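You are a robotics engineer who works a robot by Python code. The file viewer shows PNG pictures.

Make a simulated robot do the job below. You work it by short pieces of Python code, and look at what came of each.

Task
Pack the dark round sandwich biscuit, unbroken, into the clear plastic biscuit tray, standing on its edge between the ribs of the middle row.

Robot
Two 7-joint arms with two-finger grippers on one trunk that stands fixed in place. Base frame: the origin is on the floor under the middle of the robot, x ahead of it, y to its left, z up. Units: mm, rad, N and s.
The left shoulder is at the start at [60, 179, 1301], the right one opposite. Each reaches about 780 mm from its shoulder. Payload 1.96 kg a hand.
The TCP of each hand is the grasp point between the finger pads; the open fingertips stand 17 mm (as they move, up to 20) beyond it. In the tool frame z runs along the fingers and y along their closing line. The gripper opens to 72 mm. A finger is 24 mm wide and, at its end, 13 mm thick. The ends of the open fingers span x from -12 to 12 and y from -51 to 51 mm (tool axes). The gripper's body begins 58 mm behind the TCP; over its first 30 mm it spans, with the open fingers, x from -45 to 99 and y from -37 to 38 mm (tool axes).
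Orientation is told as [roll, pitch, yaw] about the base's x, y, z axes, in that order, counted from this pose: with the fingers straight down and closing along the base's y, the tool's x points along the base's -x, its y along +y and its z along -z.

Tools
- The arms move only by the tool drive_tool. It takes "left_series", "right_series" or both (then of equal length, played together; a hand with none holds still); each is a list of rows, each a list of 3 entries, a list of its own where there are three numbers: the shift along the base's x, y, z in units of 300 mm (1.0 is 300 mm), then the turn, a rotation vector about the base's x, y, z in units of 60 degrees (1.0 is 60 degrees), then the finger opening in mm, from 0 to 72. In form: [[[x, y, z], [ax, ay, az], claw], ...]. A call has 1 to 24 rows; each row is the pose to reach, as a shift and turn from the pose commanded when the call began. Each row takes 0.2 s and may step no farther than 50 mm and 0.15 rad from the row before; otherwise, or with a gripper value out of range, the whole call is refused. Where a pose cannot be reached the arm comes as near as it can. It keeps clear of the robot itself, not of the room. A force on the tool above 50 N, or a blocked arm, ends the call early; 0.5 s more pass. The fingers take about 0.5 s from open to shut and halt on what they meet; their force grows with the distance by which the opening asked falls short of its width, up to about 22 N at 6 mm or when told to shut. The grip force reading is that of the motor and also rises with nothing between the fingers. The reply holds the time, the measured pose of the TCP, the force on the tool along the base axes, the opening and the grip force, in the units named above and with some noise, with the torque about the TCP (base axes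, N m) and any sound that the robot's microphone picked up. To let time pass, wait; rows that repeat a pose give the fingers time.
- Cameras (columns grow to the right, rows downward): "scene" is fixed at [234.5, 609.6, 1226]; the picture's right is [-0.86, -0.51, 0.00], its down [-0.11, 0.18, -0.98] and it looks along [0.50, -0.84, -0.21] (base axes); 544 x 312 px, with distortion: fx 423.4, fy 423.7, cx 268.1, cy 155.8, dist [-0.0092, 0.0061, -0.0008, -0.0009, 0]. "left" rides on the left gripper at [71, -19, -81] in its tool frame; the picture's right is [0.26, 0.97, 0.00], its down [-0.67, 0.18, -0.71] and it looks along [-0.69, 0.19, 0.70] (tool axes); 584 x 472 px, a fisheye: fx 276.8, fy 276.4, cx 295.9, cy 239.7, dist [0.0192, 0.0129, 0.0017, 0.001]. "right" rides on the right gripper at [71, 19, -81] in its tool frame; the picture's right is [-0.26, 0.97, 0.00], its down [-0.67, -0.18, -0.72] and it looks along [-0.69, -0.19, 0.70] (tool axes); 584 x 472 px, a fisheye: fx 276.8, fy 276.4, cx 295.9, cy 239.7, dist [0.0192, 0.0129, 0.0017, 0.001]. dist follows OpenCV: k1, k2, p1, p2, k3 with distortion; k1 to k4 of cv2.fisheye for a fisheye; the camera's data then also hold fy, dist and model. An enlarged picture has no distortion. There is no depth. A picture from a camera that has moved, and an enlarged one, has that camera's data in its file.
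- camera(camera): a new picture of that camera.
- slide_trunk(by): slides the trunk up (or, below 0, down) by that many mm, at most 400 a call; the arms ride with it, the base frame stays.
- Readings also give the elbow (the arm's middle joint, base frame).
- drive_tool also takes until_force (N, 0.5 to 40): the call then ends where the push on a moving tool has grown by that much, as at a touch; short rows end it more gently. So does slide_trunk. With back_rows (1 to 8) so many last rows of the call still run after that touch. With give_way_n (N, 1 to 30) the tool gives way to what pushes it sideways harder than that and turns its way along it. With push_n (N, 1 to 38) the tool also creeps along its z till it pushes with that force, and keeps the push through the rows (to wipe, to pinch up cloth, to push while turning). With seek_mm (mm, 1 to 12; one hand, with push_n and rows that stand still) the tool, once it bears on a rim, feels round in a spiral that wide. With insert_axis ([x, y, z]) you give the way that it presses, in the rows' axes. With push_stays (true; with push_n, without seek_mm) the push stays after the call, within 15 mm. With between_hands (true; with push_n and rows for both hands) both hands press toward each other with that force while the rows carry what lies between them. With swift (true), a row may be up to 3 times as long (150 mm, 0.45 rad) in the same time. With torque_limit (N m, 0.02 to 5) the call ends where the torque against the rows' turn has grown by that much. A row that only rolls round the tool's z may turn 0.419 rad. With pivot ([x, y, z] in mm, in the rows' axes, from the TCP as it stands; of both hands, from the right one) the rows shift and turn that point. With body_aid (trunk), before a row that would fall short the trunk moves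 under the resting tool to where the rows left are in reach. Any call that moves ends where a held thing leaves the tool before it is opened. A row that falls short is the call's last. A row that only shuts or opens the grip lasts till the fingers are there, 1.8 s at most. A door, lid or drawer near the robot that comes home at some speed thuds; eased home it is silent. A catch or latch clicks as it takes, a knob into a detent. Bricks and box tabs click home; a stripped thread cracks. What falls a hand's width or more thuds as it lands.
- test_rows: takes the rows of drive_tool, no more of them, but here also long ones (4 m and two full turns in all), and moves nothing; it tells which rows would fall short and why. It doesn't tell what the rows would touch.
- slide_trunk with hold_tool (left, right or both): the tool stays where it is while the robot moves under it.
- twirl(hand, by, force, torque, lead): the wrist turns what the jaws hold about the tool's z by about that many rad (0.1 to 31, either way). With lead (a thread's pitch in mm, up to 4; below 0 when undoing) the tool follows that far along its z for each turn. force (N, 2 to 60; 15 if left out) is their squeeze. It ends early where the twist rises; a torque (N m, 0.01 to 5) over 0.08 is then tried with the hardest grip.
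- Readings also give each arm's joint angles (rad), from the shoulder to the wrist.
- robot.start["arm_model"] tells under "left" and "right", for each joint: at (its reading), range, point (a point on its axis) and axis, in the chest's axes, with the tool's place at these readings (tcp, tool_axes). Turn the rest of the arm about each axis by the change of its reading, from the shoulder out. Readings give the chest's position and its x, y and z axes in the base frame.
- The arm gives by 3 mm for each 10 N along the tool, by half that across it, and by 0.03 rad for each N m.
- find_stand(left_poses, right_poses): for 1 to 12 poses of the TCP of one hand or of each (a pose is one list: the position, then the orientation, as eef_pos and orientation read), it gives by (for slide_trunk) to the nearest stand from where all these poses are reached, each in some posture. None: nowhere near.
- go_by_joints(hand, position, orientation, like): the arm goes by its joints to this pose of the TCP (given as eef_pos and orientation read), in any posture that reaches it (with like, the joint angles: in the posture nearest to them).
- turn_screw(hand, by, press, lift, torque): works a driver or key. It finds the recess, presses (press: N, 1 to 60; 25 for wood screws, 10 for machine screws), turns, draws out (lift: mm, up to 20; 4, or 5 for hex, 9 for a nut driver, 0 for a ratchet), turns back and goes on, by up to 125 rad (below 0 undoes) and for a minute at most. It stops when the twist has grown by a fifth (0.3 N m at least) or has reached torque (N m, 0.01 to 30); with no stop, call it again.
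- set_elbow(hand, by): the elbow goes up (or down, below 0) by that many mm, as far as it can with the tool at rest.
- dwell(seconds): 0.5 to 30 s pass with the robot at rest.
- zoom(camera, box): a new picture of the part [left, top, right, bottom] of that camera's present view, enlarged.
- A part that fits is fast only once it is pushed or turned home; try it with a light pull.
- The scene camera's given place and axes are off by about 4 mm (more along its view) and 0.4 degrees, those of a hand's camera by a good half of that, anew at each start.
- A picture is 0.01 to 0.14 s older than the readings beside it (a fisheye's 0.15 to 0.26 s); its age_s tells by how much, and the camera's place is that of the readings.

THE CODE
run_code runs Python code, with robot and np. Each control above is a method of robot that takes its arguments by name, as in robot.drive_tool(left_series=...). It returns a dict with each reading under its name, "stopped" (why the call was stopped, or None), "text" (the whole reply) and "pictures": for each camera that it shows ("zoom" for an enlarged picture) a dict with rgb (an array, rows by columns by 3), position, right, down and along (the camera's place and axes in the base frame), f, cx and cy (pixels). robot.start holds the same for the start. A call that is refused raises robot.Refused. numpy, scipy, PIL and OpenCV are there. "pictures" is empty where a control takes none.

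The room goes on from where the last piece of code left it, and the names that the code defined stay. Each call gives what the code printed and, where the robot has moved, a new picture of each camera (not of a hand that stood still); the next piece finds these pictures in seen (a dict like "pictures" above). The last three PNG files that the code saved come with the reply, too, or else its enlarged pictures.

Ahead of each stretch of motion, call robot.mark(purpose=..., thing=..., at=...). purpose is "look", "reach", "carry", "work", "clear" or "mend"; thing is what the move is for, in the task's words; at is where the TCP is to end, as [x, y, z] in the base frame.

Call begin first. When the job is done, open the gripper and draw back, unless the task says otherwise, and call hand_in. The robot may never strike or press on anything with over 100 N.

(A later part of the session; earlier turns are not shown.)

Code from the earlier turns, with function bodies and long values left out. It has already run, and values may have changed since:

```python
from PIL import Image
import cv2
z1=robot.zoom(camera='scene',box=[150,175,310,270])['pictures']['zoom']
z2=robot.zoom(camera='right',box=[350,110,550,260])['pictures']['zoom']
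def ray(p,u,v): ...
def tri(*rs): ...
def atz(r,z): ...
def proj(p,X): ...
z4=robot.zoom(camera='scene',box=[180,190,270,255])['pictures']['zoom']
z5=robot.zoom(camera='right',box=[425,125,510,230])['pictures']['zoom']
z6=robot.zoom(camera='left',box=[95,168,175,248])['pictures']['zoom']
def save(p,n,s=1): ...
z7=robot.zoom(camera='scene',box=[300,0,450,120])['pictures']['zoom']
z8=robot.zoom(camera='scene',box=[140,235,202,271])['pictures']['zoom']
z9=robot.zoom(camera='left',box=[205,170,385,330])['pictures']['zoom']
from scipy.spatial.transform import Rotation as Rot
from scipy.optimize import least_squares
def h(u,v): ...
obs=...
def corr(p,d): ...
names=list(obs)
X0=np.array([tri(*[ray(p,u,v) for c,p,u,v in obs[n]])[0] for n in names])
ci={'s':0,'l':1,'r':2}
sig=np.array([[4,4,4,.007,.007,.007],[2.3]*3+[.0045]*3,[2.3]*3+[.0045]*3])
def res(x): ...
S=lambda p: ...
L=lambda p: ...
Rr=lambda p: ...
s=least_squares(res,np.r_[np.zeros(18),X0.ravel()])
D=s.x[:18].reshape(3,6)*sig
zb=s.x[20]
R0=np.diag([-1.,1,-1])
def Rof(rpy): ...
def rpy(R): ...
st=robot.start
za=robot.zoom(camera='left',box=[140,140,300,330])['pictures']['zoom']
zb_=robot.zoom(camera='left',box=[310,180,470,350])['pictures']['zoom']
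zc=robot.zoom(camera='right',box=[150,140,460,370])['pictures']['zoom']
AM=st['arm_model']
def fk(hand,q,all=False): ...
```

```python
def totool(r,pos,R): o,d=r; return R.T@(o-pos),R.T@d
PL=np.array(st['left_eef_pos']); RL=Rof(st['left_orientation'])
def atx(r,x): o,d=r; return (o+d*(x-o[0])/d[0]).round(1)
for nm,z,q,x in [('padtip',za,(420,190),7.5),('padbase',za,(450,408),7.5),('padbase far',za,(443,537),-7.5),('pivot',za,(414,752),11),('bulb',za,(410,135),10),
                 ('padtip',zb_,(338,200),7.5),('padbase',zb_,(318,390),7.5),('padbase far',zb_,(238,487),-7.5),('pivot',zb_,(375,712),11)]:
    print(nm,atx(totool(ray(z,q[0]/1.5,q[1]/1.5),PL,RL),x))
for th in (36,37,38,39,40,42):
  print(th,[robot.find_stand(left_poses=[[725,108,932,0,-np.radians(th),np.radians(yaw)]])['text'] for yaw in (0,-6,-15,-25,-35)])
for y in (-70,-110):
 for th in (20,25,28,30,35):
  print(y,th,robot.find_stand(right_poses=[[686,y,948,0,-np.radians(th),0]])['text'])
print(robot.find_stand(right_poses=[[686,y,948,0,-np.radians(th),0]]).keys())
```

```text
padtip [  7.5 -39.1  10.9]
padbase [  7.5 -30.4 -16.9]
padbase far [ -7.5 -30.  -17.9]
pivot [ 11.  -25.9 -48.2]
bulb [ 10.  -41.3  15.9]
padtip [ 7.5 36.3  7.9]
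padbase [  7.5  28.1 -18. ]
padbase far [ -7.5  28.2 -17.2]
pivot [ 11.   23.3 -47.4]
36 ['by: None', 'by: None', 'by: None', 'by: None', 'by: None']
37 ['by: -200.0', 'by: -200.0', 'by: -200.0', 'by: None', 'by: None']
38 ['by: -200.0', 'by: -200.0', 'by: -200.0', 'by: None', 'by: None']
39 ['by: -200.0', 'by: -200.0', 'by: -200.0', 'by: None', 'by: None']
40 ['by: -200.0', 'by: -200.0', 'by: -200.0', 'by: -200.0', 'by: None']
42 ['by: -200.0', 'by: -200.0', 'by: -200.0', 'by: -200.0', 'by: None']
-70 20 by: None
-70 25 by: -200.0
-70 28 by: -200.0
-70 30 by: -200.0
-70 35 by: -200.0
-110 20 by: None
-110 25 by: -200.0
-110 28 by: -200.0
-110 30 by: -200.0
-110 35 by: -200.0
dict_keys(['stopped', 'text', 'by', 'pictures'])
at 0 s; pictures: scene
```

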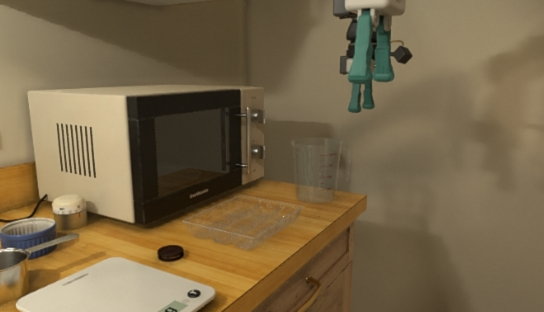

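```python
sc=S(st['pictures']['scene']); rc=Rr(st['pictures']['right']); lc=L(st['pictures']['left'])
print('jug base',atz(ray(sc,316,199),913),atz(ray(rc,255,190),913), 'edges',atz(ray(sc,297,197),913),atz(ray(sc,335,199),913))
o,d=ray(sc,317,141); print('jug top',[(o+d*(y-o[1])/d[1]).round() for y in (-290,-310)], [ (lambda o,d:(o+d*(-300-o[1])/d[1]).round())(*ray(sc,u,142)) for u in (291,343)])
print('jug rim from right cam',[atz(ray(Rr(zc),u/1.5,v/1.5),1045) for u,v in [(240,372),(300,378),(370,410),(415,480)]])
from scipy.optimize import minimize
def ik(hand,p,R,q0,w=0.02):
    lo,hi=np.array(AM[hand]['range']).T
    def f(q):
        pp,RR=fk(hand,q); return np.r_[(pp-p)/100,Rot.from_matrix(RR@R.T).as_rotvec()*2,w*(q-q0)]
    r=least_squares(f,np.clip(q0,lo+1e-3,hi-1e-3),bounds=(lo,hi)); return r.x,np.linalg.norm(r.fun[:6])
CH=np.array([2.4,-.5,1100.])
th=np.radians(40)
RLp=Rof([0,-th,np.radians(-6)]); qLp,e=ik('left',np.array([721,108,936])-CH,RLp,np.array(st['left_joint angles'])); print(qLp.round(2),e)
RRp=Rof([0,-np.radians(32),0]); qRp,e=ik('right',np.array([679,-70,951])-CH,RRp,np.array(st['right_joint angles'])); print(qRp.round(2),e)
qR0=np.array(st['right_joint angles'])
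# biscuit frame B=[f,c,n]; left tool in B
BL=Rof([0,-th,0]); tL=np.array([-4,0,17.])
out=[]
for sg in (1,-1):
    zr=np.array([-1.,0,0]); yr=np.array([0,0,sg*1.]); BR=np.c_[np.cross(yr,zr),yr,zr]; tR=np.array([17.,0,0])
    loL,hiL=np.array(AM['left']['range']).T; lo=np.r_[loL,loL]+.12; hi=np.r_[hiL,hiL]-.12
    def f(q):
        pl,Rl=fk('left',q[:7]); pr,Rr_=fk('right',q[7:]); B=Rl@BL.T; c=pl-B@tL
        return np.r_[(c+B@tR-pr)/10,Rot.from_matrix(B@BR@Rr_.T).as_rotvec()*20,(q[:7]-qLp),(q[7:]-qRp)*.8,(q[7:]-qR0)*.8,max(0,1030-(c+CH)[2])/10]
    rng=np.random.default_rng(0)
    for k in range(8):
        r=least_squares(f,np.clip(np.r_[qLp,qR0]+rng.normal(0,.6,14),lo+.01,hi-.01),bounds=(lo,hi),max_nfev=80)
        pl,Rl=fk('left',r.x[:7]); pr,Rr_=fk('right',r.x[7:]); out.append((r.cost,sg,r.x,pl+CH,Rl,Rr_))
out.sort(key=lambda a:a[0])
for c,sg,q,p,Rl,Rr_ in out[:10]: print(round(c,2),sg,q.round(2),p.round(),'zL',Rl[:,2].round(2),'zR',Rr_[:,2].round(2),'yR',Rr_[:,1].round(2))
```

```text
jug base [ 647.9 -323.8  913. ] [ 648.3 -325.8  913. ] edges [ 696.3 -314.9  913. ] [ 607.  -347.9  913. ]
jug top [array([ 634., -290., 1065.]), array([ 643., -310., 1062.])] [array([ 707., -300., 1055.]), array([ 573., -300., 1067.])]
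jug rim from right cam [array([ 605.3, -324.3, 1045. ]), array([ 615.2, -301.3, 1045. ]), array([ 642.1, -278.6, 1045. ]), array([ 697.9, -272.4, 1045. ])]
[-0.09  1.07  0.03  1.01 -0.06  0.37  0.04] 0.0005611647933126408
[-0.33  0.96 -0.22  1.12  0.09  0.53  0.19] 0.000278558760980871
2.91 1 [-0.31  1.48 -0.1   0.52 -0.58 -1.64  0.24 -0.08  0.46  0.    1.28  0.08
  0.84 -0.62] [ 625. -106. 1131.] zL [ 0.08 -0.68  0.73] zR [ 0.53  0.11 -0.84] yR [-0.55  0.8  -0.24]
2.91 1 [-0.31  1.48 -0.11  0.52 -0.58 -1.64  0.24 -0.08  0.46  0.    1.28  0.08
  0.84 -0.62] [ 625. -106. 1131.] zL [ 0.08 -0.68  0.73] zR [ 0.53  0.11 -0.84] yR [-0.55  0.8  -0.24]
2.91 1 [-0.31  1.48 -0.1   0.52 -0.58 -1.64  0.24 -0.08  0.46  0.    1.28  0.08
  0.84 -0.62] [ 625. -106. 1131.] zL [ 0.08 -0.68  0.73] zR [ 0.53  0.11 -0.84] yR [-0.55  0.8  -0.24]
2.91 1 [-0.31  1.48 -0.1   0.52 -0.58 -1.64  0.24 -0.08  0.46  0.    1.28  0.08
  0.84 -0.62] [ 625. -106. 1131.] zL [ 0.08 -0.68  0.73] zR [ 0.53  0.11 -0.84] yR [-0.55  0.8  -0.24]
3.77 -1 [-0.39  1.6  -0.13  0.38 -0.29 -1.51 -0.61  0.13  0.54  0.01  1.32  0.89
  0.84  1.07] [ 641. -123. 1119.] zL [ 0.25 -0.53  0.81] zR [ 0.57  0.52 -0.63] yR [ 0.81 -0.25  0.53]
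3.77 -1 [-0.39  1.6  -0.13  0.38 -0.29 -1.51 -0.61  0.13  0.54  0.01  1.32  0.89
  0.84  1.07] [ 641. -123. 1119.] zL [ 0.25 -0.53  0.81] zR [ 0.57  0.52 -0.63] yR [ 0.81 -0.25  0.53]
4.71 1 [ 0.85  1.41  1.4   1.5  -0.09  0.84 -1.74  0.56  0.89  0.89  1.5   0.49
  0.84 -0.42] [ 551.   25. 1042.] zL [ 0.09 -0.95 -0.3 ] zR [ 0.1   0.85 -0.52] yR [-0.2   0.53  0.82]
5.33 -1 [0.91 1.98 1.33 1.6  1.01 0.84 1.46 0.53 1.07 0.87 1.44 0.87 0.84 0.41] [ 569.   40. 1019.] zL [ 0.5  -0.64  0.59] zR [ 0.19  0.96 -0.22] yR [ 0.81 -0.02  0.59]
6.82 -1 [-1.27  0.04  1.07  2.12 -0.03  0.84  1.4   0.76  2.29 -0.6   2.45  0.3
  0.84  0.75] [-185.  -77. 1045.] zL [-0.12 -0.11 -0.99] zR [-0.37  0.69  0.62] yR [-0.46  0.44 -0.77]
7.58 1 [ 0.82  1.51  1.14  1.48  0.93  0.84  1.89 -0.02  0.96  0.04  1.52 -1.14
 -1.37  0.16] [ 590.   42. 1024.] zL [ 0.37 -0.9   0.23] zR [0.4  0.91 0.13] yR [-0.81  0.42 -0.4 ]
at 0 s; pictures: none, as the robot has not moved
```

```python
sg=1; zr=np.array([-1.,0,0]); yr=np.array([0,0,1.]); BR=np.c_[np.cross(yr,zr),yr,zr]
CH=np.array([2.4,-.5,1130.])
hi2=hi.copy(); hi2[12]=0.74
def f(q):
    pl,Rl,pts=fk('left',q[:7],True); pr,Rr_,ptr=fk('right',q[7:],True); B=Rl@BL.T; c=pl-B@tL
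    return np.r_[(c+B@tR-pr)/10,Rot.from_matrix(B@BR@Rr_.T).as_rotvec()*20,(q[:7]-qLp),(q[7:]-qRp)*.8,(q[7:]-qR0)*.8,
                 max(0,np.linalg.norm(pts[5]-pts[1])-525)/5,max(0,1015-(pts[5]+CH)[2])/5]
r=least_squares(f,np.clip(out[0][2],lo+.01,hi2-.01),bounds=(lo,hi2))
qH=r.x; pl,RLh,pts=fk('left',qH[:7],True); pr,RRh,ptr=fk('right',qH[7:],True)
PLh=pl+CH; PRh=pr+CH
print(qH.round(2),PLh.round(),PRh.round(),(pts[5]+CH).round(),(ptr[5]+CH).round()); print(RLh.round(2)); print(RRh.round(2))
RLh=Rot.from_matrix(RLh).as_matrix(); RRh=Rot.from_matrix(RRh).as_matrix()
def row(P0,Rs,P,R,g): return [list(map(float,(np.array(P)-P0)/300)),list(map(float,Rot.from_matrix(R@Rs.T).as_rotvec()/(np.pi/3))),float(g)]
def slerp(Ra,Rb,t): return Rot.from_rotvec(Rot.from_matrix(Rb@Ra.T).as_rotvec()*t).as_matrix()@Ra
PR=np.array(st['right_eef_pos']); RR=Rof(st['right_orientation'])
up=np.array([0,0,170.]); Pp=np.array([721,108,936.]); PRw=PRh-RRh[:,2]*80
Ls=[(Pp+[-20,0,70],RLp),(Pp,RLp),(Pp+[-10,0,60],RLp)]+[((Pp+[-10,0,60])*(1-t)+PLh*t,slerp(RLp,RLh,t)) for t in (.25,.5,.75,1)]+[(PLh,RLh)]
Rs=[(PRw,RRh)]*7+[(PRh,RRh)]
t=robot.test_rows(left_series=[row(PL,RL,p+up,R,60) for p,R in Ls],right_series=[row(PR,RR,p+up,R,40) for p,R in Rs]); print(t['text'])
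```

```text
[-0.06  1.17  0.08  1.17 -0.99 -1.77  0.04 -0.06  0.45  0.15  1.42  0.2
  0.74 -0.58] [ 599.  -28. 1125.] [ 599.  -47. 1143.] [ 569.  122. 1015.] [ 511. -100. 1300.]
[[ 0.74  0.66  0.16]
 [-0.3   0.53 -0.8 ]
 [-0.61  0.54  0.58]]
[[-0.66 -0.59  0.47]
 [-0.52  0.8   0.28]
 [-0.54 -0.06 -0.84]]
every row is in reach
at 0 s; pictures: scene
```

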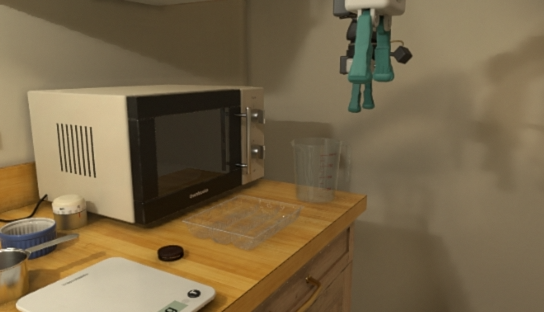

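```python
cmd={'left':[PL.copy(),RL.copy(),72.],'right':[PR.copy(),RR.copy(),72.]}
def ease(n): 
    t=np.arange(1,n+1)/n; return t*t*(3-2*t)
def show(r):
    global last; last=r; print(r['text'])
def rows_for(hand,P,R,g,n,bulge=(0,0,0)):
    P0,Rs,g0=cmd[hand]; P=np.array(P,float)
    return [row(P0,Rs,P0+(P-P0)*t+4*t*(1-t)*np.array(bulge),slerp(Rs,R,t),g) for t in ease(n)]
def move(n,left=None,right=None,**kw):
    a={}
    for hnd,tg in (('left',left),('right',right)):
        if tg is not None: a[hnd+'_series']=rows_for(hnd,tg[0],tg[1],tg[2],n,*tg[3:])
    r=robot.drive_tool(**a,**kw)
    for hnd,tg in (('left',left),('right',right)):
        if tg is not None:
            cmd[hnd]=[np.array(tg[0],float),tg[1],tg[2]] if not r['stopped'] else [np.array(r[hnd+'_eef_pos']),Rof(r[hnd+'_orientation']),tg[2]]
    show(r); return r
pre=Pp+[-12,0,50]
robot.mark(purpose='reach',thing='dark round sandwich biscuit',at=list(map(float,pre)))
r=move(13,left=(pre+up,RLp,62),right=(PRw,RRh,40))
if not r['stopped']:
    v1=r['pictures']
    zl1=robot.zoom(camera='left',box=[150,0,400,200])['pictures']['zoom']; save(zl1,'a.png',1.5)
```

```text
clock: 3.9
left_eef_pos: [705.5, 108.0, 1157.5]
left_orientation: [-0.004, -0.697, -0.099]
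left_wrist_force: [-0.4, 0.4, 1.0]
left_moment: [0.0, 0.01, 0.01]
left_grip_width: 62.0
left_finger_force: 0.0
left_joint angles: [-0.093, 0.942, 0.031, 1.161, -0.073, 0.342, 0.063]
left_elbow: [297.1, 157.6, 1430.2]
right_eef_pos: [562.5, -70.0, 1210.6]
right_orientation: [-0.071, -0.571, 0.672]
right_wrist_force: [-0.1, 0.0, -0.2]
right_moment: [0.02, -0.03, 0.0]
right_grip_width: 39.7
right_finger_force: 0.0
right_joint angles: [0.091, 0.445, 0.269, 1.789, 0.278, 0.401, -0.754]
right_elbow: [204.0, -181.6, 1527.9]
left joints allow a turn about the tool's z of: [3.665, -3.665]
right joints allow a turn about the tool's z of: [4.363, -3.316]
trunk travel left (down, up): [-846.0, 144.0]
chest position: [3.5, -0.1, 1300.2]
chest axes: [[1.0, 0.0, -0.0025], [0.0, 1.0, 0.0], [0.0025, 0.0, 1.0]]
at 4 s; pictures: scene, right, left, a.png
```

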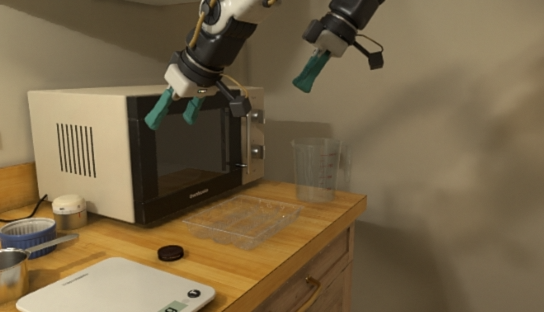

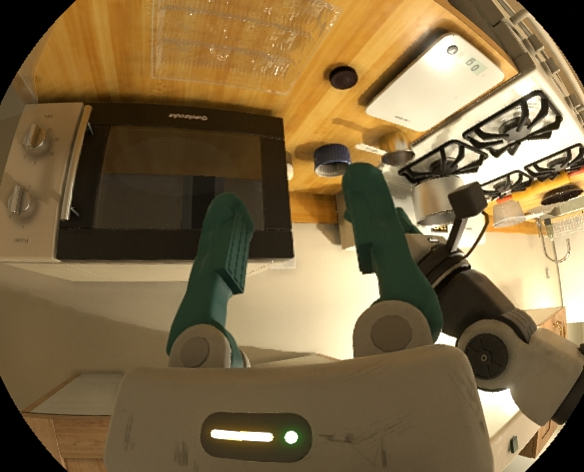

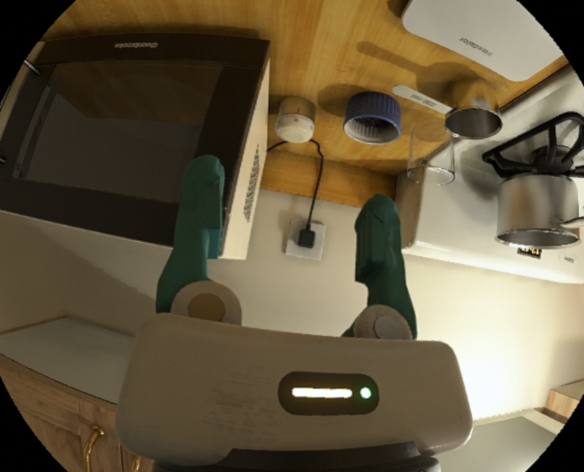

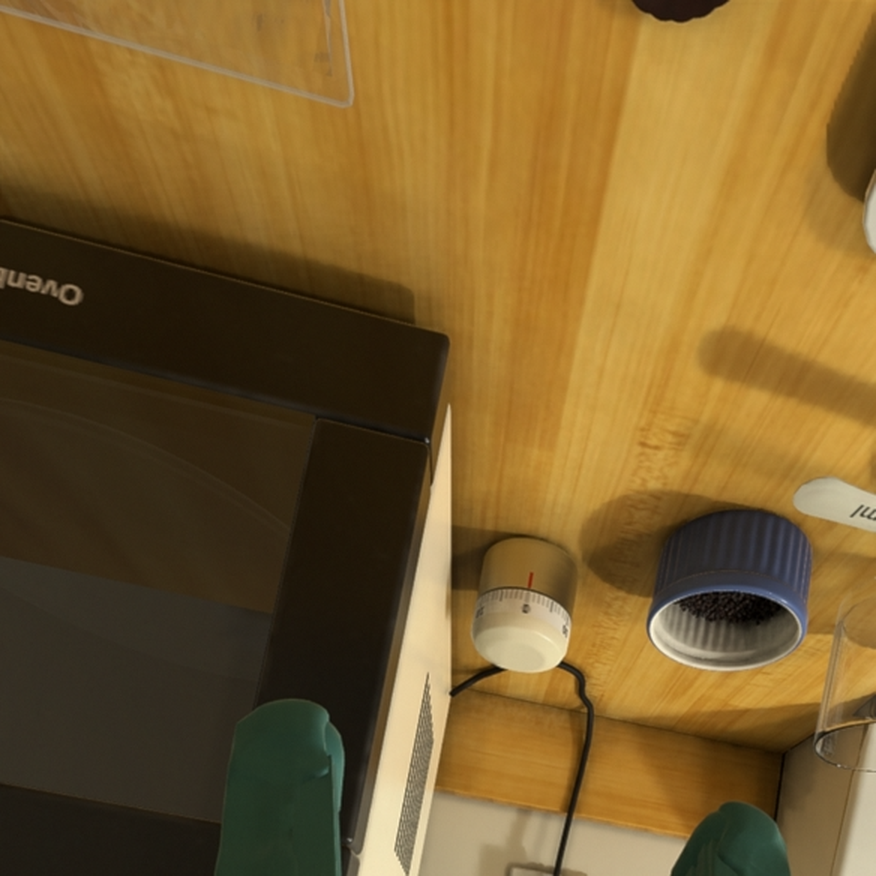

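```python
r=robot.slide_trunk(by=-170,hold_tool='right'); show(r)
cmd['left'][0]=cmd['left'][0]-up
st2=r
zr2=robot.zoom(camera='right',box=[220,0,380,110])['pictures']['zoom']; save(zr2,'a.png',2)
zl2=robot.zoom(camera='left',box=[200,20,400,200])['pictures']['zoom']; save(zl2,'b.png',2)
zs2=robot.zoom(camera='scene',box=[130,180,290,272])['pictures']['zoom']; save(zs2,'c.png',2)
```

```text
clock: 6.9
left_eef_pos: [706.0, 108.1, 987.3]
left_orientation: [-0.004, -0.697, -0.099]
left_wrist_force: [-0.5, -0.2, -1.1]
left_moment: [-0.02, 0.0, -0.01]
left_grip_width: 62.0
left_finger_force: 0.0
left_joint angles: [-0.089, 0.944, 0.037, 1.154, -0.082, 0.347, 0.068]
left_elbow: [295.7, 157.4, 1258.9]
right_eef_pos: [563.0, -70.4, 1210.9]
right_orientation: [-0.071, -0.571, 0.672]
right_wrist_force: [0.4, 0.0, 0.1]
right_moment: [-0.02, 0.01, -0.04]
right_grip_width: 39.7
right_finger_force: 0.1
right_joint angles: [0.049, 0.255, 0.222, 1.475, 0.195, 0.888, -0.583]
right_elbow: [160.8, -173.9, 1383.4]
trunk travel left (down, up): [-676.0, 314.0]
chest position: [4.3, 0.8, 1131.2]
chest axes: [[1.0, 0.0, -0.0026], [0.0, 1.0, 0.0], [0.0026, 0.0, 1.0]]
at 7 s; pictures: scene, left, a.png, b.png, c.png
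```

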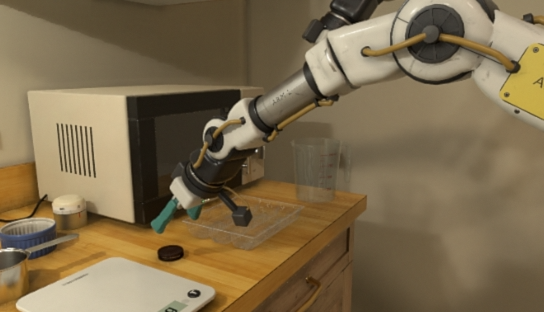

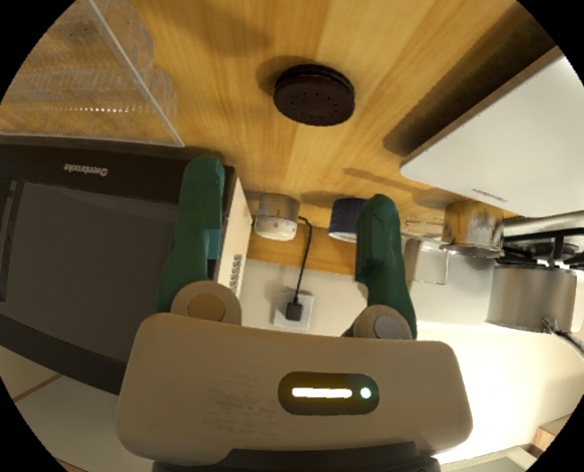

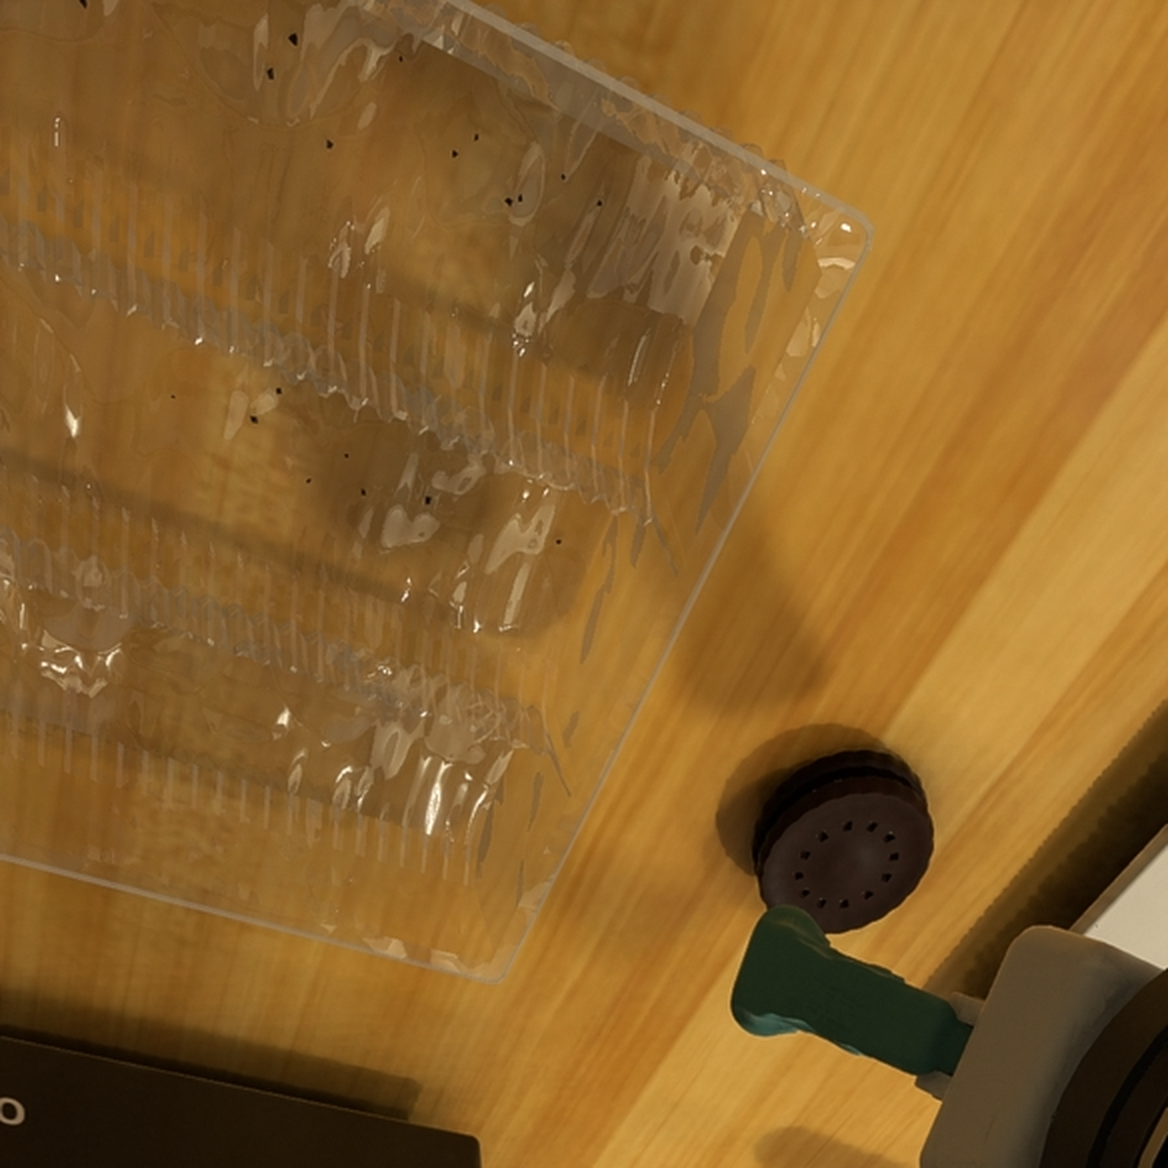

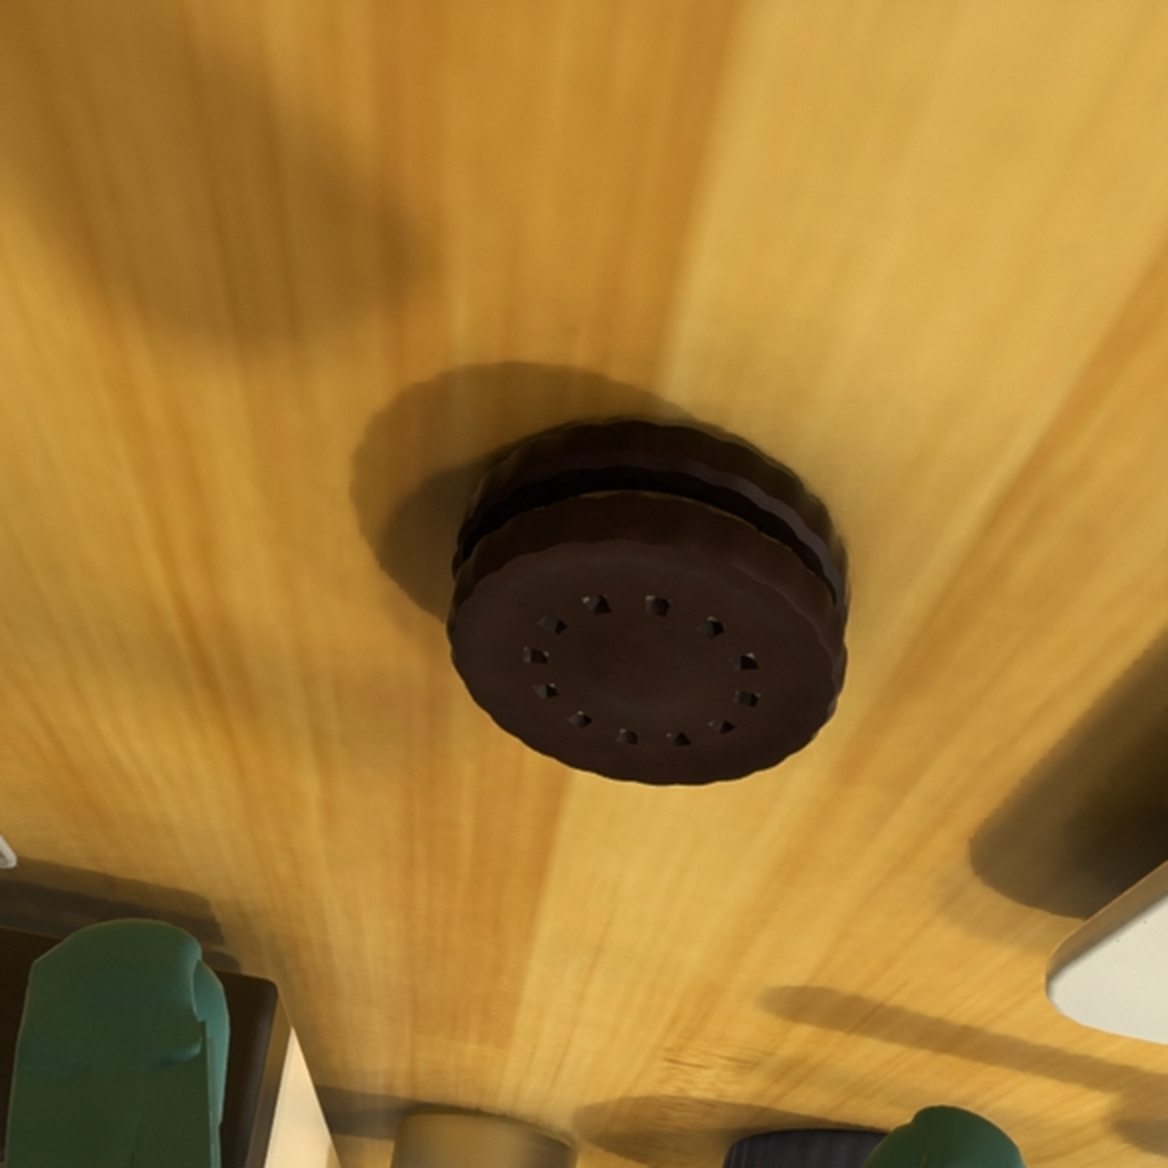

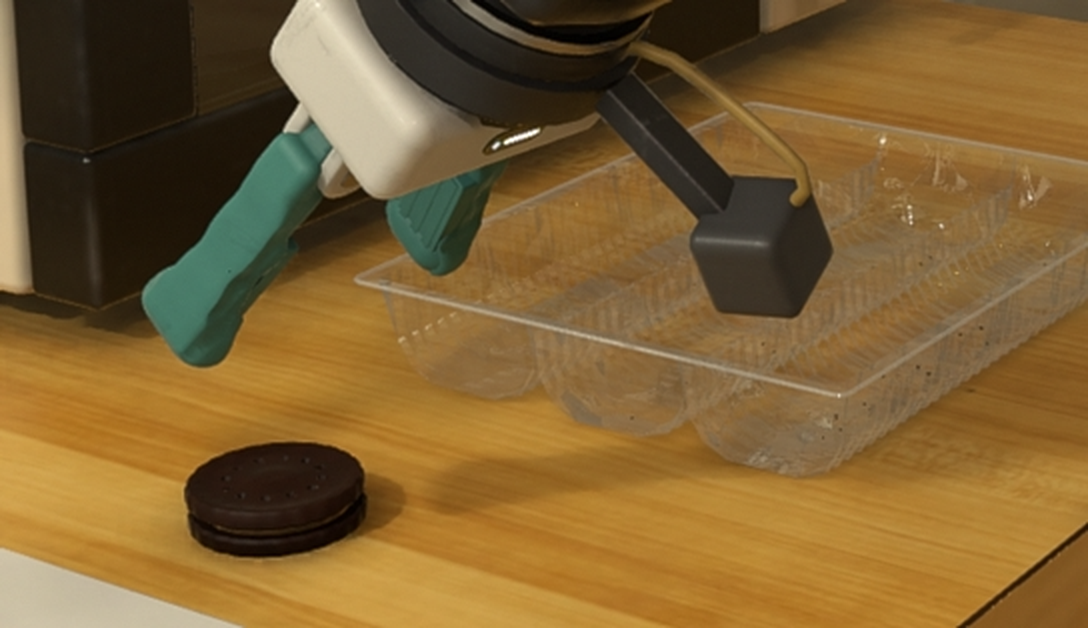

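```python
def corr2(p,d):
    A=np.c_[p['right'],p['down'],p['along']]; return corr(p,np.r_[A@d[:3],A@d[3:]])
holesL=np.array([(596,604),(657,605),(712,627),(746,662),(747,698),(721,727),(679,739),(627,737),(579,719),(545,690),(535,656),(552,624)])
holesR=np.array([(822,836),(849,826),(873,826),(890,837),(895,857),(885,877),(868,895),(843,903),(820,903),(805,893),(798,876),(805,855)])
cl=proj(zl2,np.mean([atz(ray(zl2,*h(*q)),925) for q in holesL],0))[0]; cr=proj(zr2,np.mean([atz(ray(zr2,*h(*q)),925) for q in holesR],0))[0]
obs['bis']=obs['bis'][:3]+[('l2',zl2,*cl),('r2',zr2,*cr)]
obs['c_fp']=obs['c_fp'][:2]+[('r2',zr2,*h(499,980)),('l1',zl1,350/1.5,104/1.5),('l2',zl2,*h(12,863))]
obs['c_np']=obs['c_np'][:2]+[('r2',zr2,*h(870,222))]
for n,q in dict(k1=(293,39),k2=(270,74),k3=(329,145),k4=(254,420),k5=(173,397),k6=(279,391)).items(): obs[n]=obs[n][:2]+[('r2',zr2,*h(*q))]
views=['l','r','l1','l2','r2']; sv=np.array([.5,.5,.5,.0015,.0015,.0015])
def BA():
    global D,V,XP
    names=list(obs); X0=np.array([tri(*[ray(p,u,v) for c,p,u,v in obs[n]])[0] for n in names]); nv=18+6*len(views)
    def res(x):
        D=x[:18].reshape(3,6)*sig; V=dict(zip(views,x[18:nv].reshape(-1,6)*sv)); X=x[nv:].reshape(-1,3); r=list(x[:nv])
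        for n,Xi in zip(names,X):
            for c,p,u,v in obs[n]:
                o,d=ray(corr2(p,D[ci[c[0]]]+V.get(c,0)),u,v); r+=list(np.cross(Xi-o,d)/0.4)
        return np.array(r)
    s=least_squares(res,np.r_[np.zeros(nv),X0.ravel()])
    D=s.x[:18].reshape(3,6)*sig; V=dict(zip(views,s.x[18:nv].reshape(-1,6)*sv)); print(s.x[:nv].reshape(-1,6).round(2),s.cost)
    XP=dict(zip(names,s.x[nv:].reshape(-1,3)))
    for n in names: print(n,XP[n].round(1))
BA()
C=lambda p,c:corr2(p,D[ci[c[0]]]+V.get(c,0))
zt=XP['bis'][2]
rim=np.array([atz(ray(C(zl2,'l2'),*h(*q)),zt-.5) for q in [(449,640),(470,697),(520,742),(600,776),(680,785),(760,771),(815,735),(846,670),(640,541),(540,552),(740,565)]])
cf=least_squares(lambda c:np.hypot(rim[:,0]-c[0],rim[:,1]-c[1])-c[2],[725,108,22]); print('circle',cf.x,cf.fun.round(1))
for q in [(640,541),(645,492),(648,467),(652,420)]:
    o,d=ray(C(zl2,'l2'),*h(*q)); tt=least_squares(lambda t:np.linalg.norm((o+d*t)[:2]-cf.x[:2])-cf.x[2],[90.]).x; print(q,(o+d*tt).round(1))
```

```text
[[ 0.7  -0.27 -0.84  1.3  -0.59 -0.2 ]
 [-0.19  0.46 -0.34  0.03  0.77  0.73]
 [-0.43 -0.02  2.4   0.29 -0.91 -0.6 ]
 [ 0.23 -0.1   0.06  0.01  0.39  0.6 ]
 [-0.08 -0.2   0.28  0.09 -0.33 -0.17]
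 [-0.34 -0.1  -0.2   0.19 -0.22 -0.22]
 [ 0.07  0.3   0.07 -0.2   0.09 -0.14]
 [-0.01  0.19  0.24  0.01  0.03 -0.03]] 12.729610597394515
bis [729.6 108.4 919.5]
c_nm [ 609.4 -172.3  939.3]
c_fm [ 775.3 -172.7  939.1]
c_np [609.1  27.4 939. ]
c_fp [774.5  27.8 939. ]
knot [620.3 -57.  907.8]
k1 [635.8 -59.1 908.7]
k2 [641.  -61.6 909. ]
k3 [645.9 -50.6 909.2]
k4 [689.8 -53.7 909.1]
k5 [691.3 -68.6 909.1]
k6 [683.3 -50.4 909.4]
circle [731.23432627 108.73731602  22.14023097] [ 0.3  0.3  0.2 -0.  -0.3 -0.3 -0.3  1.  -0.3 -0.6  0.1]
(640, 541) [709.5 104.6 919.2]
(645, 492) [709.5 104.3 914.1]
(648, 467) [709.6 104.2 911.4]
(652, 420) [709.7 103.8 906.4]
at 7 s; pictures: none, as the robot has not moved
```

```python
def finger_pts(g,sgn):
    # outline of finger mid-plane in tool frame; pivot (24.5,-48)
    a=np.arcsin((36-24.5)/54.)-np.arcsin((g/2-24.5)/54.)
    pts=[(-12,44.5-1.5,11),(-10,44.5-.5,15),(-6,44.5,17),(0,44.5,17),(6,44.5,17),(10,44,15),(12,43,11)]
    o=[]
    for x,y,z in pts:
        dy,dz=y-24.5,z+48; o.append((x,sgn*(24.5+dy*np.cos(a)-dz*np.sin(a)),-48+dy*np.sin(a)+dz*np.cos(a)))
    return np.array(o)
def overlay(p,sets,name,s=2):
    im=cv2.resize(p['rgb'],None,fx=s,fy=s,interpolation=cv2.INTER_CUBIC)
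    for X,col in sets:
        for u,v in proj(p,X): 
            if abs(u)<5000 and abs(v)<5000: cv2.circle(im,(int(round((u+.5)*s-.5)),int(round((v+.5)*s-.5))),2,col,-1)
    Image.fromarray(im).save(name)
def pose(r,hnd): return np.array(r[hnd+'_eef_pos']),Rof(r[hnd+'_orientation'])
def fing(r,hnd):
    P,R=pose(r,hnd); g=r[hnd+'_grip_width']; return np.vstack([finger_pts(g,1),finger_pts(g,-1)])@R.T+P
overlay(C(zs2,'s'),[(fing(st2,'left'),(255,0,0))],'a.png')
overlay(C(zr2,'r2'),[(fing(st2,'left'),(255,0,0))],'b.png')
overlay(C(z7,'s'),[(fing(st,'left'),(255,0,0)),(fing(st,'right'),(255,0,0))],'c.png')
PR_,RR_=pose(st,'right')
for cc in (zc,C(zc,'r0')):
  print([(nm,atx(totool(ray(cc,q[0]/1.5,q[1]/1.5),PR_,RR_),x).tolist()) for nm,q,x in [('piv',(650,627),11),('piv',(144,682),11),('padbase',(617,392),7.5),('padbase',(184,470),7.5)]])
for ff in (lambda z:z,lambda z:C(z,'l0')):
  print([(nm,atx(totool(ray(ff(z),q[0]/1.5,q[1]/1.5),PL,RL),x).tolist()) for nm,z,q,x in [('piv',za,(414,752),11),('piv',zb_,(375,712),11),('padbase',za,(450,408),7.5),('padbase',zb_,(318,390),7.5)]])
```

```text
[('piv', [11.0, 24.9, -56.1]), ('piv', [11.0, -24.7, -56.0]), ('padbase', [7.5, 28.7, -25.3]), ('padbase', [7.5, -30.2, -25.6])]
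[('piv', [11.0, 22.3, -53.5]), ('piv', [11.0, -24.3, -53.6]), ('padbase', [7.5, 25.9, -24.3]), ('padbase', [7.5, -29.9, -24.7])]
[('piv', [11.0, -25.9, -48.2]), ('piv', [11.0, 23.3, -47.4]), ('padbase', [7.5, -30.4, -16.9]), ('padbase', [7.5, 28.1, -18.0])]
[('piv', [11.0, -26.0, -49.6]), ('piv', [11.0, 22.9, -49.0]), ('padbase', [7.5, -30.4, -18.3]), ('padbase', [7.5, 27.9, -19.6])]
at 7 s; pictures: a.png, b.png, c.png
```

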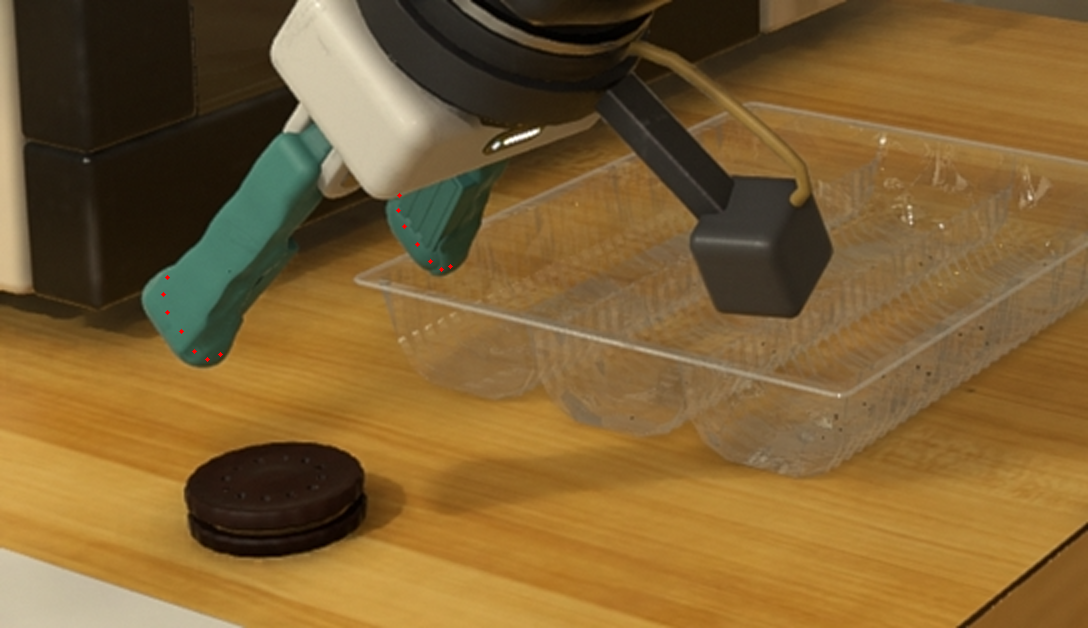

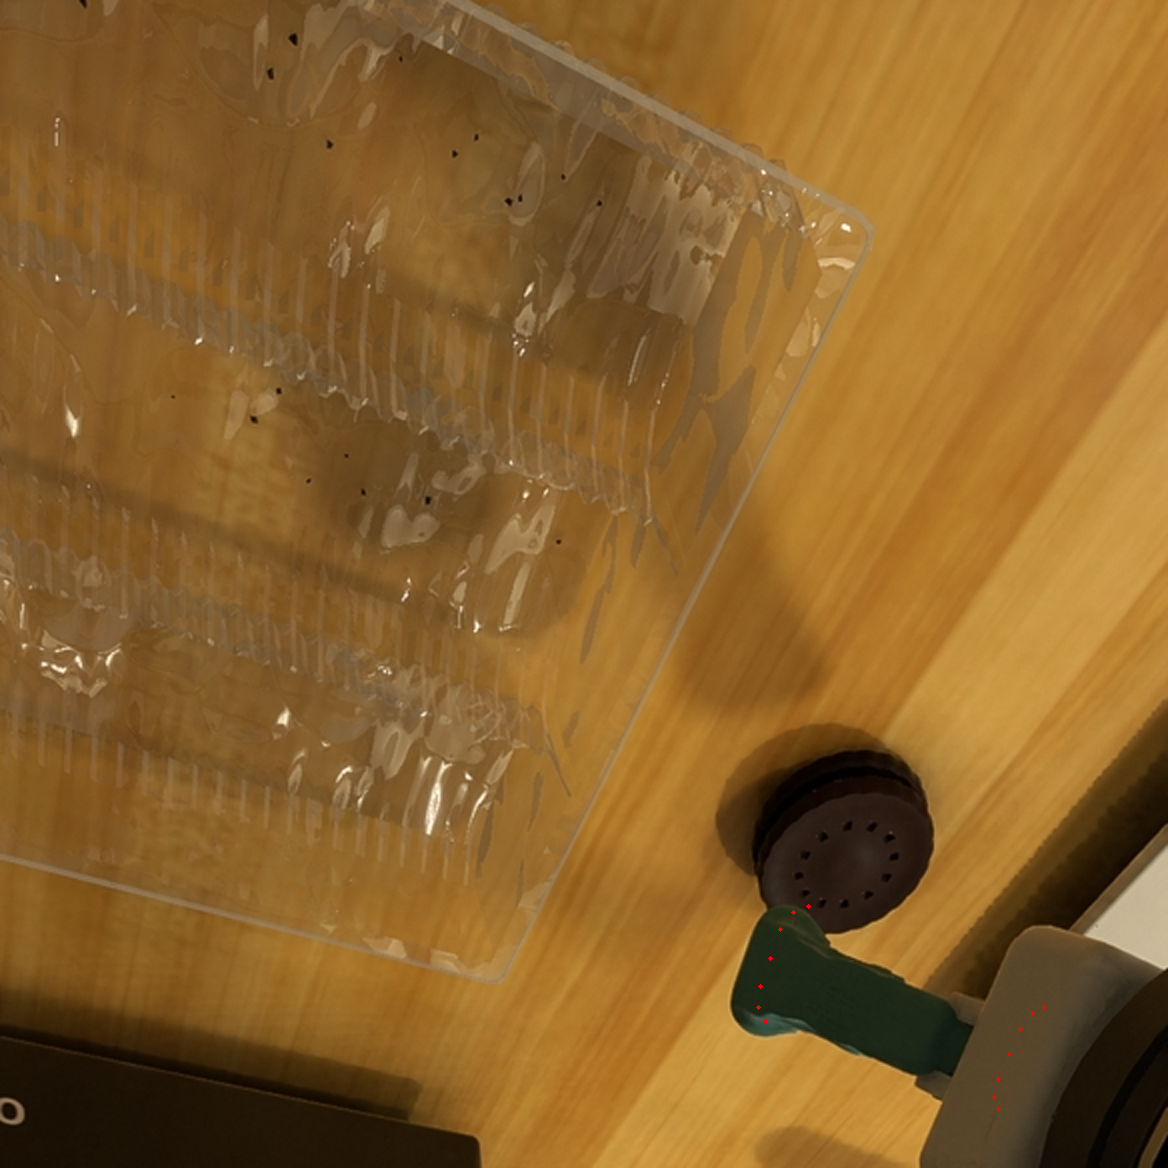

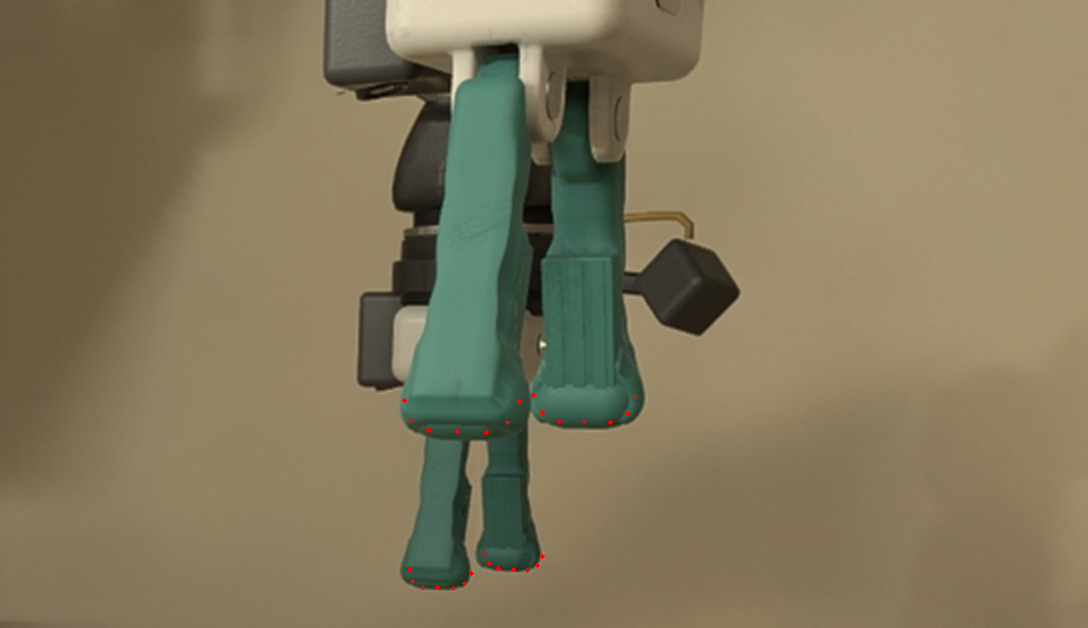

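```python
g15=lambda u,v:((u+.5)/1.5-.5,(v+.5)/1.5-.5)
tobs=[('r',zc,PR_,RR_,g15(650,627),0,1),('r',zc,PR_,RR_,g15(144,682),0,-1),('r',zc,PR_,RR_,g15(617,392),1,1),('r',zc,PR_,RR_,g15(184,470),1,-1),
      ('r',zc,PR_,RR_,g15(622,464),2,1),('r',zc,PR_,RR_,g15(234,526),2,-1),
      ('l',za,PL,RL,g15(414,752),0,-1),('l',zb_,PL,RL,g15(375,712),0,1),('l',za,PL,RL,g15(450,408),1,-1),('l',zb_,PL,RL,g15(318,390),1,1),
      ('l',za,PL,RL,g15(444,537),2,-1),('l',zb_,PL,RL,g15(238,487),2,1),
      ('s',z7,PL,RL,h(612,257),1,-1),('s',z7,PL,RL,h(543,257),2,-1),('s',z7,PL,RL,h(620,117),0,-1),('s',z7,PL,RL,h(552,95),0,1)]
sig=np.array([[3,3,6,.006,.006,.006],[1.8,1.8,3.6]+[.004]*3,[1.8,1.8,3.6]+[.004]*3])
def BA():
    global D,V,XP,TF
    names=list(obs); X0=np.array([tri(*[ray(p,u,v) for c,p,u,v in obs[n]])[0] for n in names]); nv=18+6*len(views)
    def res(x):
        D=x[:18].reshape(3,6)*sig; V=dict(zip(views,x[18:nv].reshape(-1,6)*sv)); T=x[nv:nv+6].reshape(2,3); X=x[nv+6:].reshape(-1,3); r=list(x[:nv])
        for n,Xi in zip(names,X):
            for c,p,u,v in obs[n]:
                o,d=ray(corr2(p,D[ci[c[0]]]+V.get(c,0)),u,v); r+=list(np.cross(Xi-o,d)/0.4)
        for c,p,P,R,uv,k,sg in tobs:
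            t=T[min(k,1)]*[-1 if k==2 else 1,sg,1]; o,d=ray(corr2(p,D[ci[c]]),*uv); r+=list(np.cross(P+R@t-o,d)/(1. if c=='s' else .4))
        return np.array(r)
    s=least_squares(res,np.r_[np.zeros(nv),11,24,-52,7.5,29,-21,X0.ravel()])
    D=s.x[:18].reshape(3,6)*sig; V=dict(zip(views,s.x[18:nv].reshape(-1,6)*sv)); TF=s.x[nv:nv+6]; print(s.x[:nv].reshape(-1,6).round(2),s.cost,TF.round(1))
    XP=dict(zip(names,s.x[nv+6:].reshape(-1,3)))
    for n in names: print(n,XP[n].round(1))
BA()
zt=XP['bis'][2]
rim=np.array([atz(ray(C(zl2,'l2'),*h(*q)),zt) for q in [(449,640),(470,697),(520,742),(600,776),(680,785),(760,771),(815,735),(846,670),(640,541),(540,552),(740,565)]])
cf=least_squares(lambda c:np.hypot(rim[:,0]-c[0],rim[:,1]-c[1])-c[2],[725,108,22]); print('circle',cf.x,cf.fun.round(1))
print(cmd['left'][0])
```

```text
[[ 0.31 -0.64 -0.73  1.54 -0.35 -0.45]
 [ 0.31  1.82 -0.35  0.62  1.06  1.15]
 [ 0.45 -1.57  1.51 -0.82 -0.63 -0.27]
 [ 0.29 -0.21  0.08  0.05  0.48  0.75]
 [ 0.37 -0.09  0.3   0.18 -0.06  0.12]
 [-0.26 -0.28 -0.4   0.44 -0.2  -0.14]
 [ 0.19 -0.1  -0.14  0.02  0.14 -0.11]
 [-0.56  0.87  0.37 -0.79 -0.32 -0.48]] 21.178620620637986 [  8.8  24.9 -50.3   7.4  28.7 -21.4]
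bis [728.6 109.9 921. ]
c_nm [ 607.9 -169.7  941.4]
c_fm [ 773.1 -170.   941. ]
c_np [608.2  28.7 940.3]
c_fp [773.   29.6 940.6]
knot [619.3 -55.1 909.5]
k1 [634.8 -57.1 910.4]
k2 [639.9 -59.6 910.7]
k3 [644.8 -48.7 910.9]
k4 [688.4 -51.7 910.8]
k5 [689.9 -66.6 910.9]
k6 [682.  -48.4 911.1]
circle [729.63597623 110.14267702  21.97127642] [ 0.4  0.3  0.1 -0.  -0.3 -0.3 -0.3  1.  -0.4 -0.6  0.1]
[709. 108. 986.]
at 7 s; pictures: none, as the robot has not moved
```

```python
offL=np.array(st2['left_eef_pos'])-cmd['left'][0]
G=np.array([725.5,110.,930.5]); RLg=Rof([0.004,-np.radians(40.5),np.radians(-6)])
t=robot.test_rows(left_series=rows_for('left',G-offL,RLg,62,6)); print(t['text'])
if 'every row' in t['text']:
    robot.mark(purpose='reach',thing='dark round sandwich biscuit',at=G.tolist())
    r=move(6,left=(G-offL,RLg,62,(4,0,0)),until_force=3.5)
    zl3=robot.zoom(camera='left',box=[170,90,430,280])['pictures']['zoom']; save(zl3,'a.png',2)
    zs3=robot.zoom(camera='scene',box=[130,220,230,278])['pictures']['zoom']; save(zs3,'b.png',2)
    zr3=robot.zoom(camera='right',box=[305,40,380,110])['pictures']['zoom']; save(zr3,'c.png',1.5)
```

```text
every row is in reach
clock: 9.8
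left_eef_pos: [725.5, 107.4, 929.4]
left_orientation: [0.001, -0.712, -0.102]
left_wrist_force: [-0.7, -0.2, -0.4]
left_moment: [0.02, -0.04, -0.02]
left_grip_width: 62.0
left_finger_force: 0.1
left_joint angles: [-0.091, 1.147, 0.033, 0.983, -0.086, 0.3, 0.065]
left_elbow: [318.6, 153.4, 1212.1]
right_eef_pos: [562.3, -70.6, 1210.6]
right_orientation: [-0.071, -0.571, 0.672]
right_wrist_force: [-0.5, 0.2, 0.3]
right_moment: [0.01, 0.02, -0.01]
right_grip_width: 39.7
right_finger_force: 0.0
right_joint angles: [0.049, 0.255, 0.222, 1.477, 0.197, 0.885, -0.583]
right_elbow: [160.8, -173.9, 1383.4]
left joints allow a turn about the tool's z of: [3.665, -3.665]
trunk travel left (down, up): [-676.0, 314.0]
chest position: [4.4, 0.8, 1131.4]
chest axes: [[1.0, 0.0, -0.0027], [0.0, 1.0, 0.0], [0.0027, 0.0, 1.0]]
at 10 s; pictures: scene, left, a.png, b.png, c.png
```

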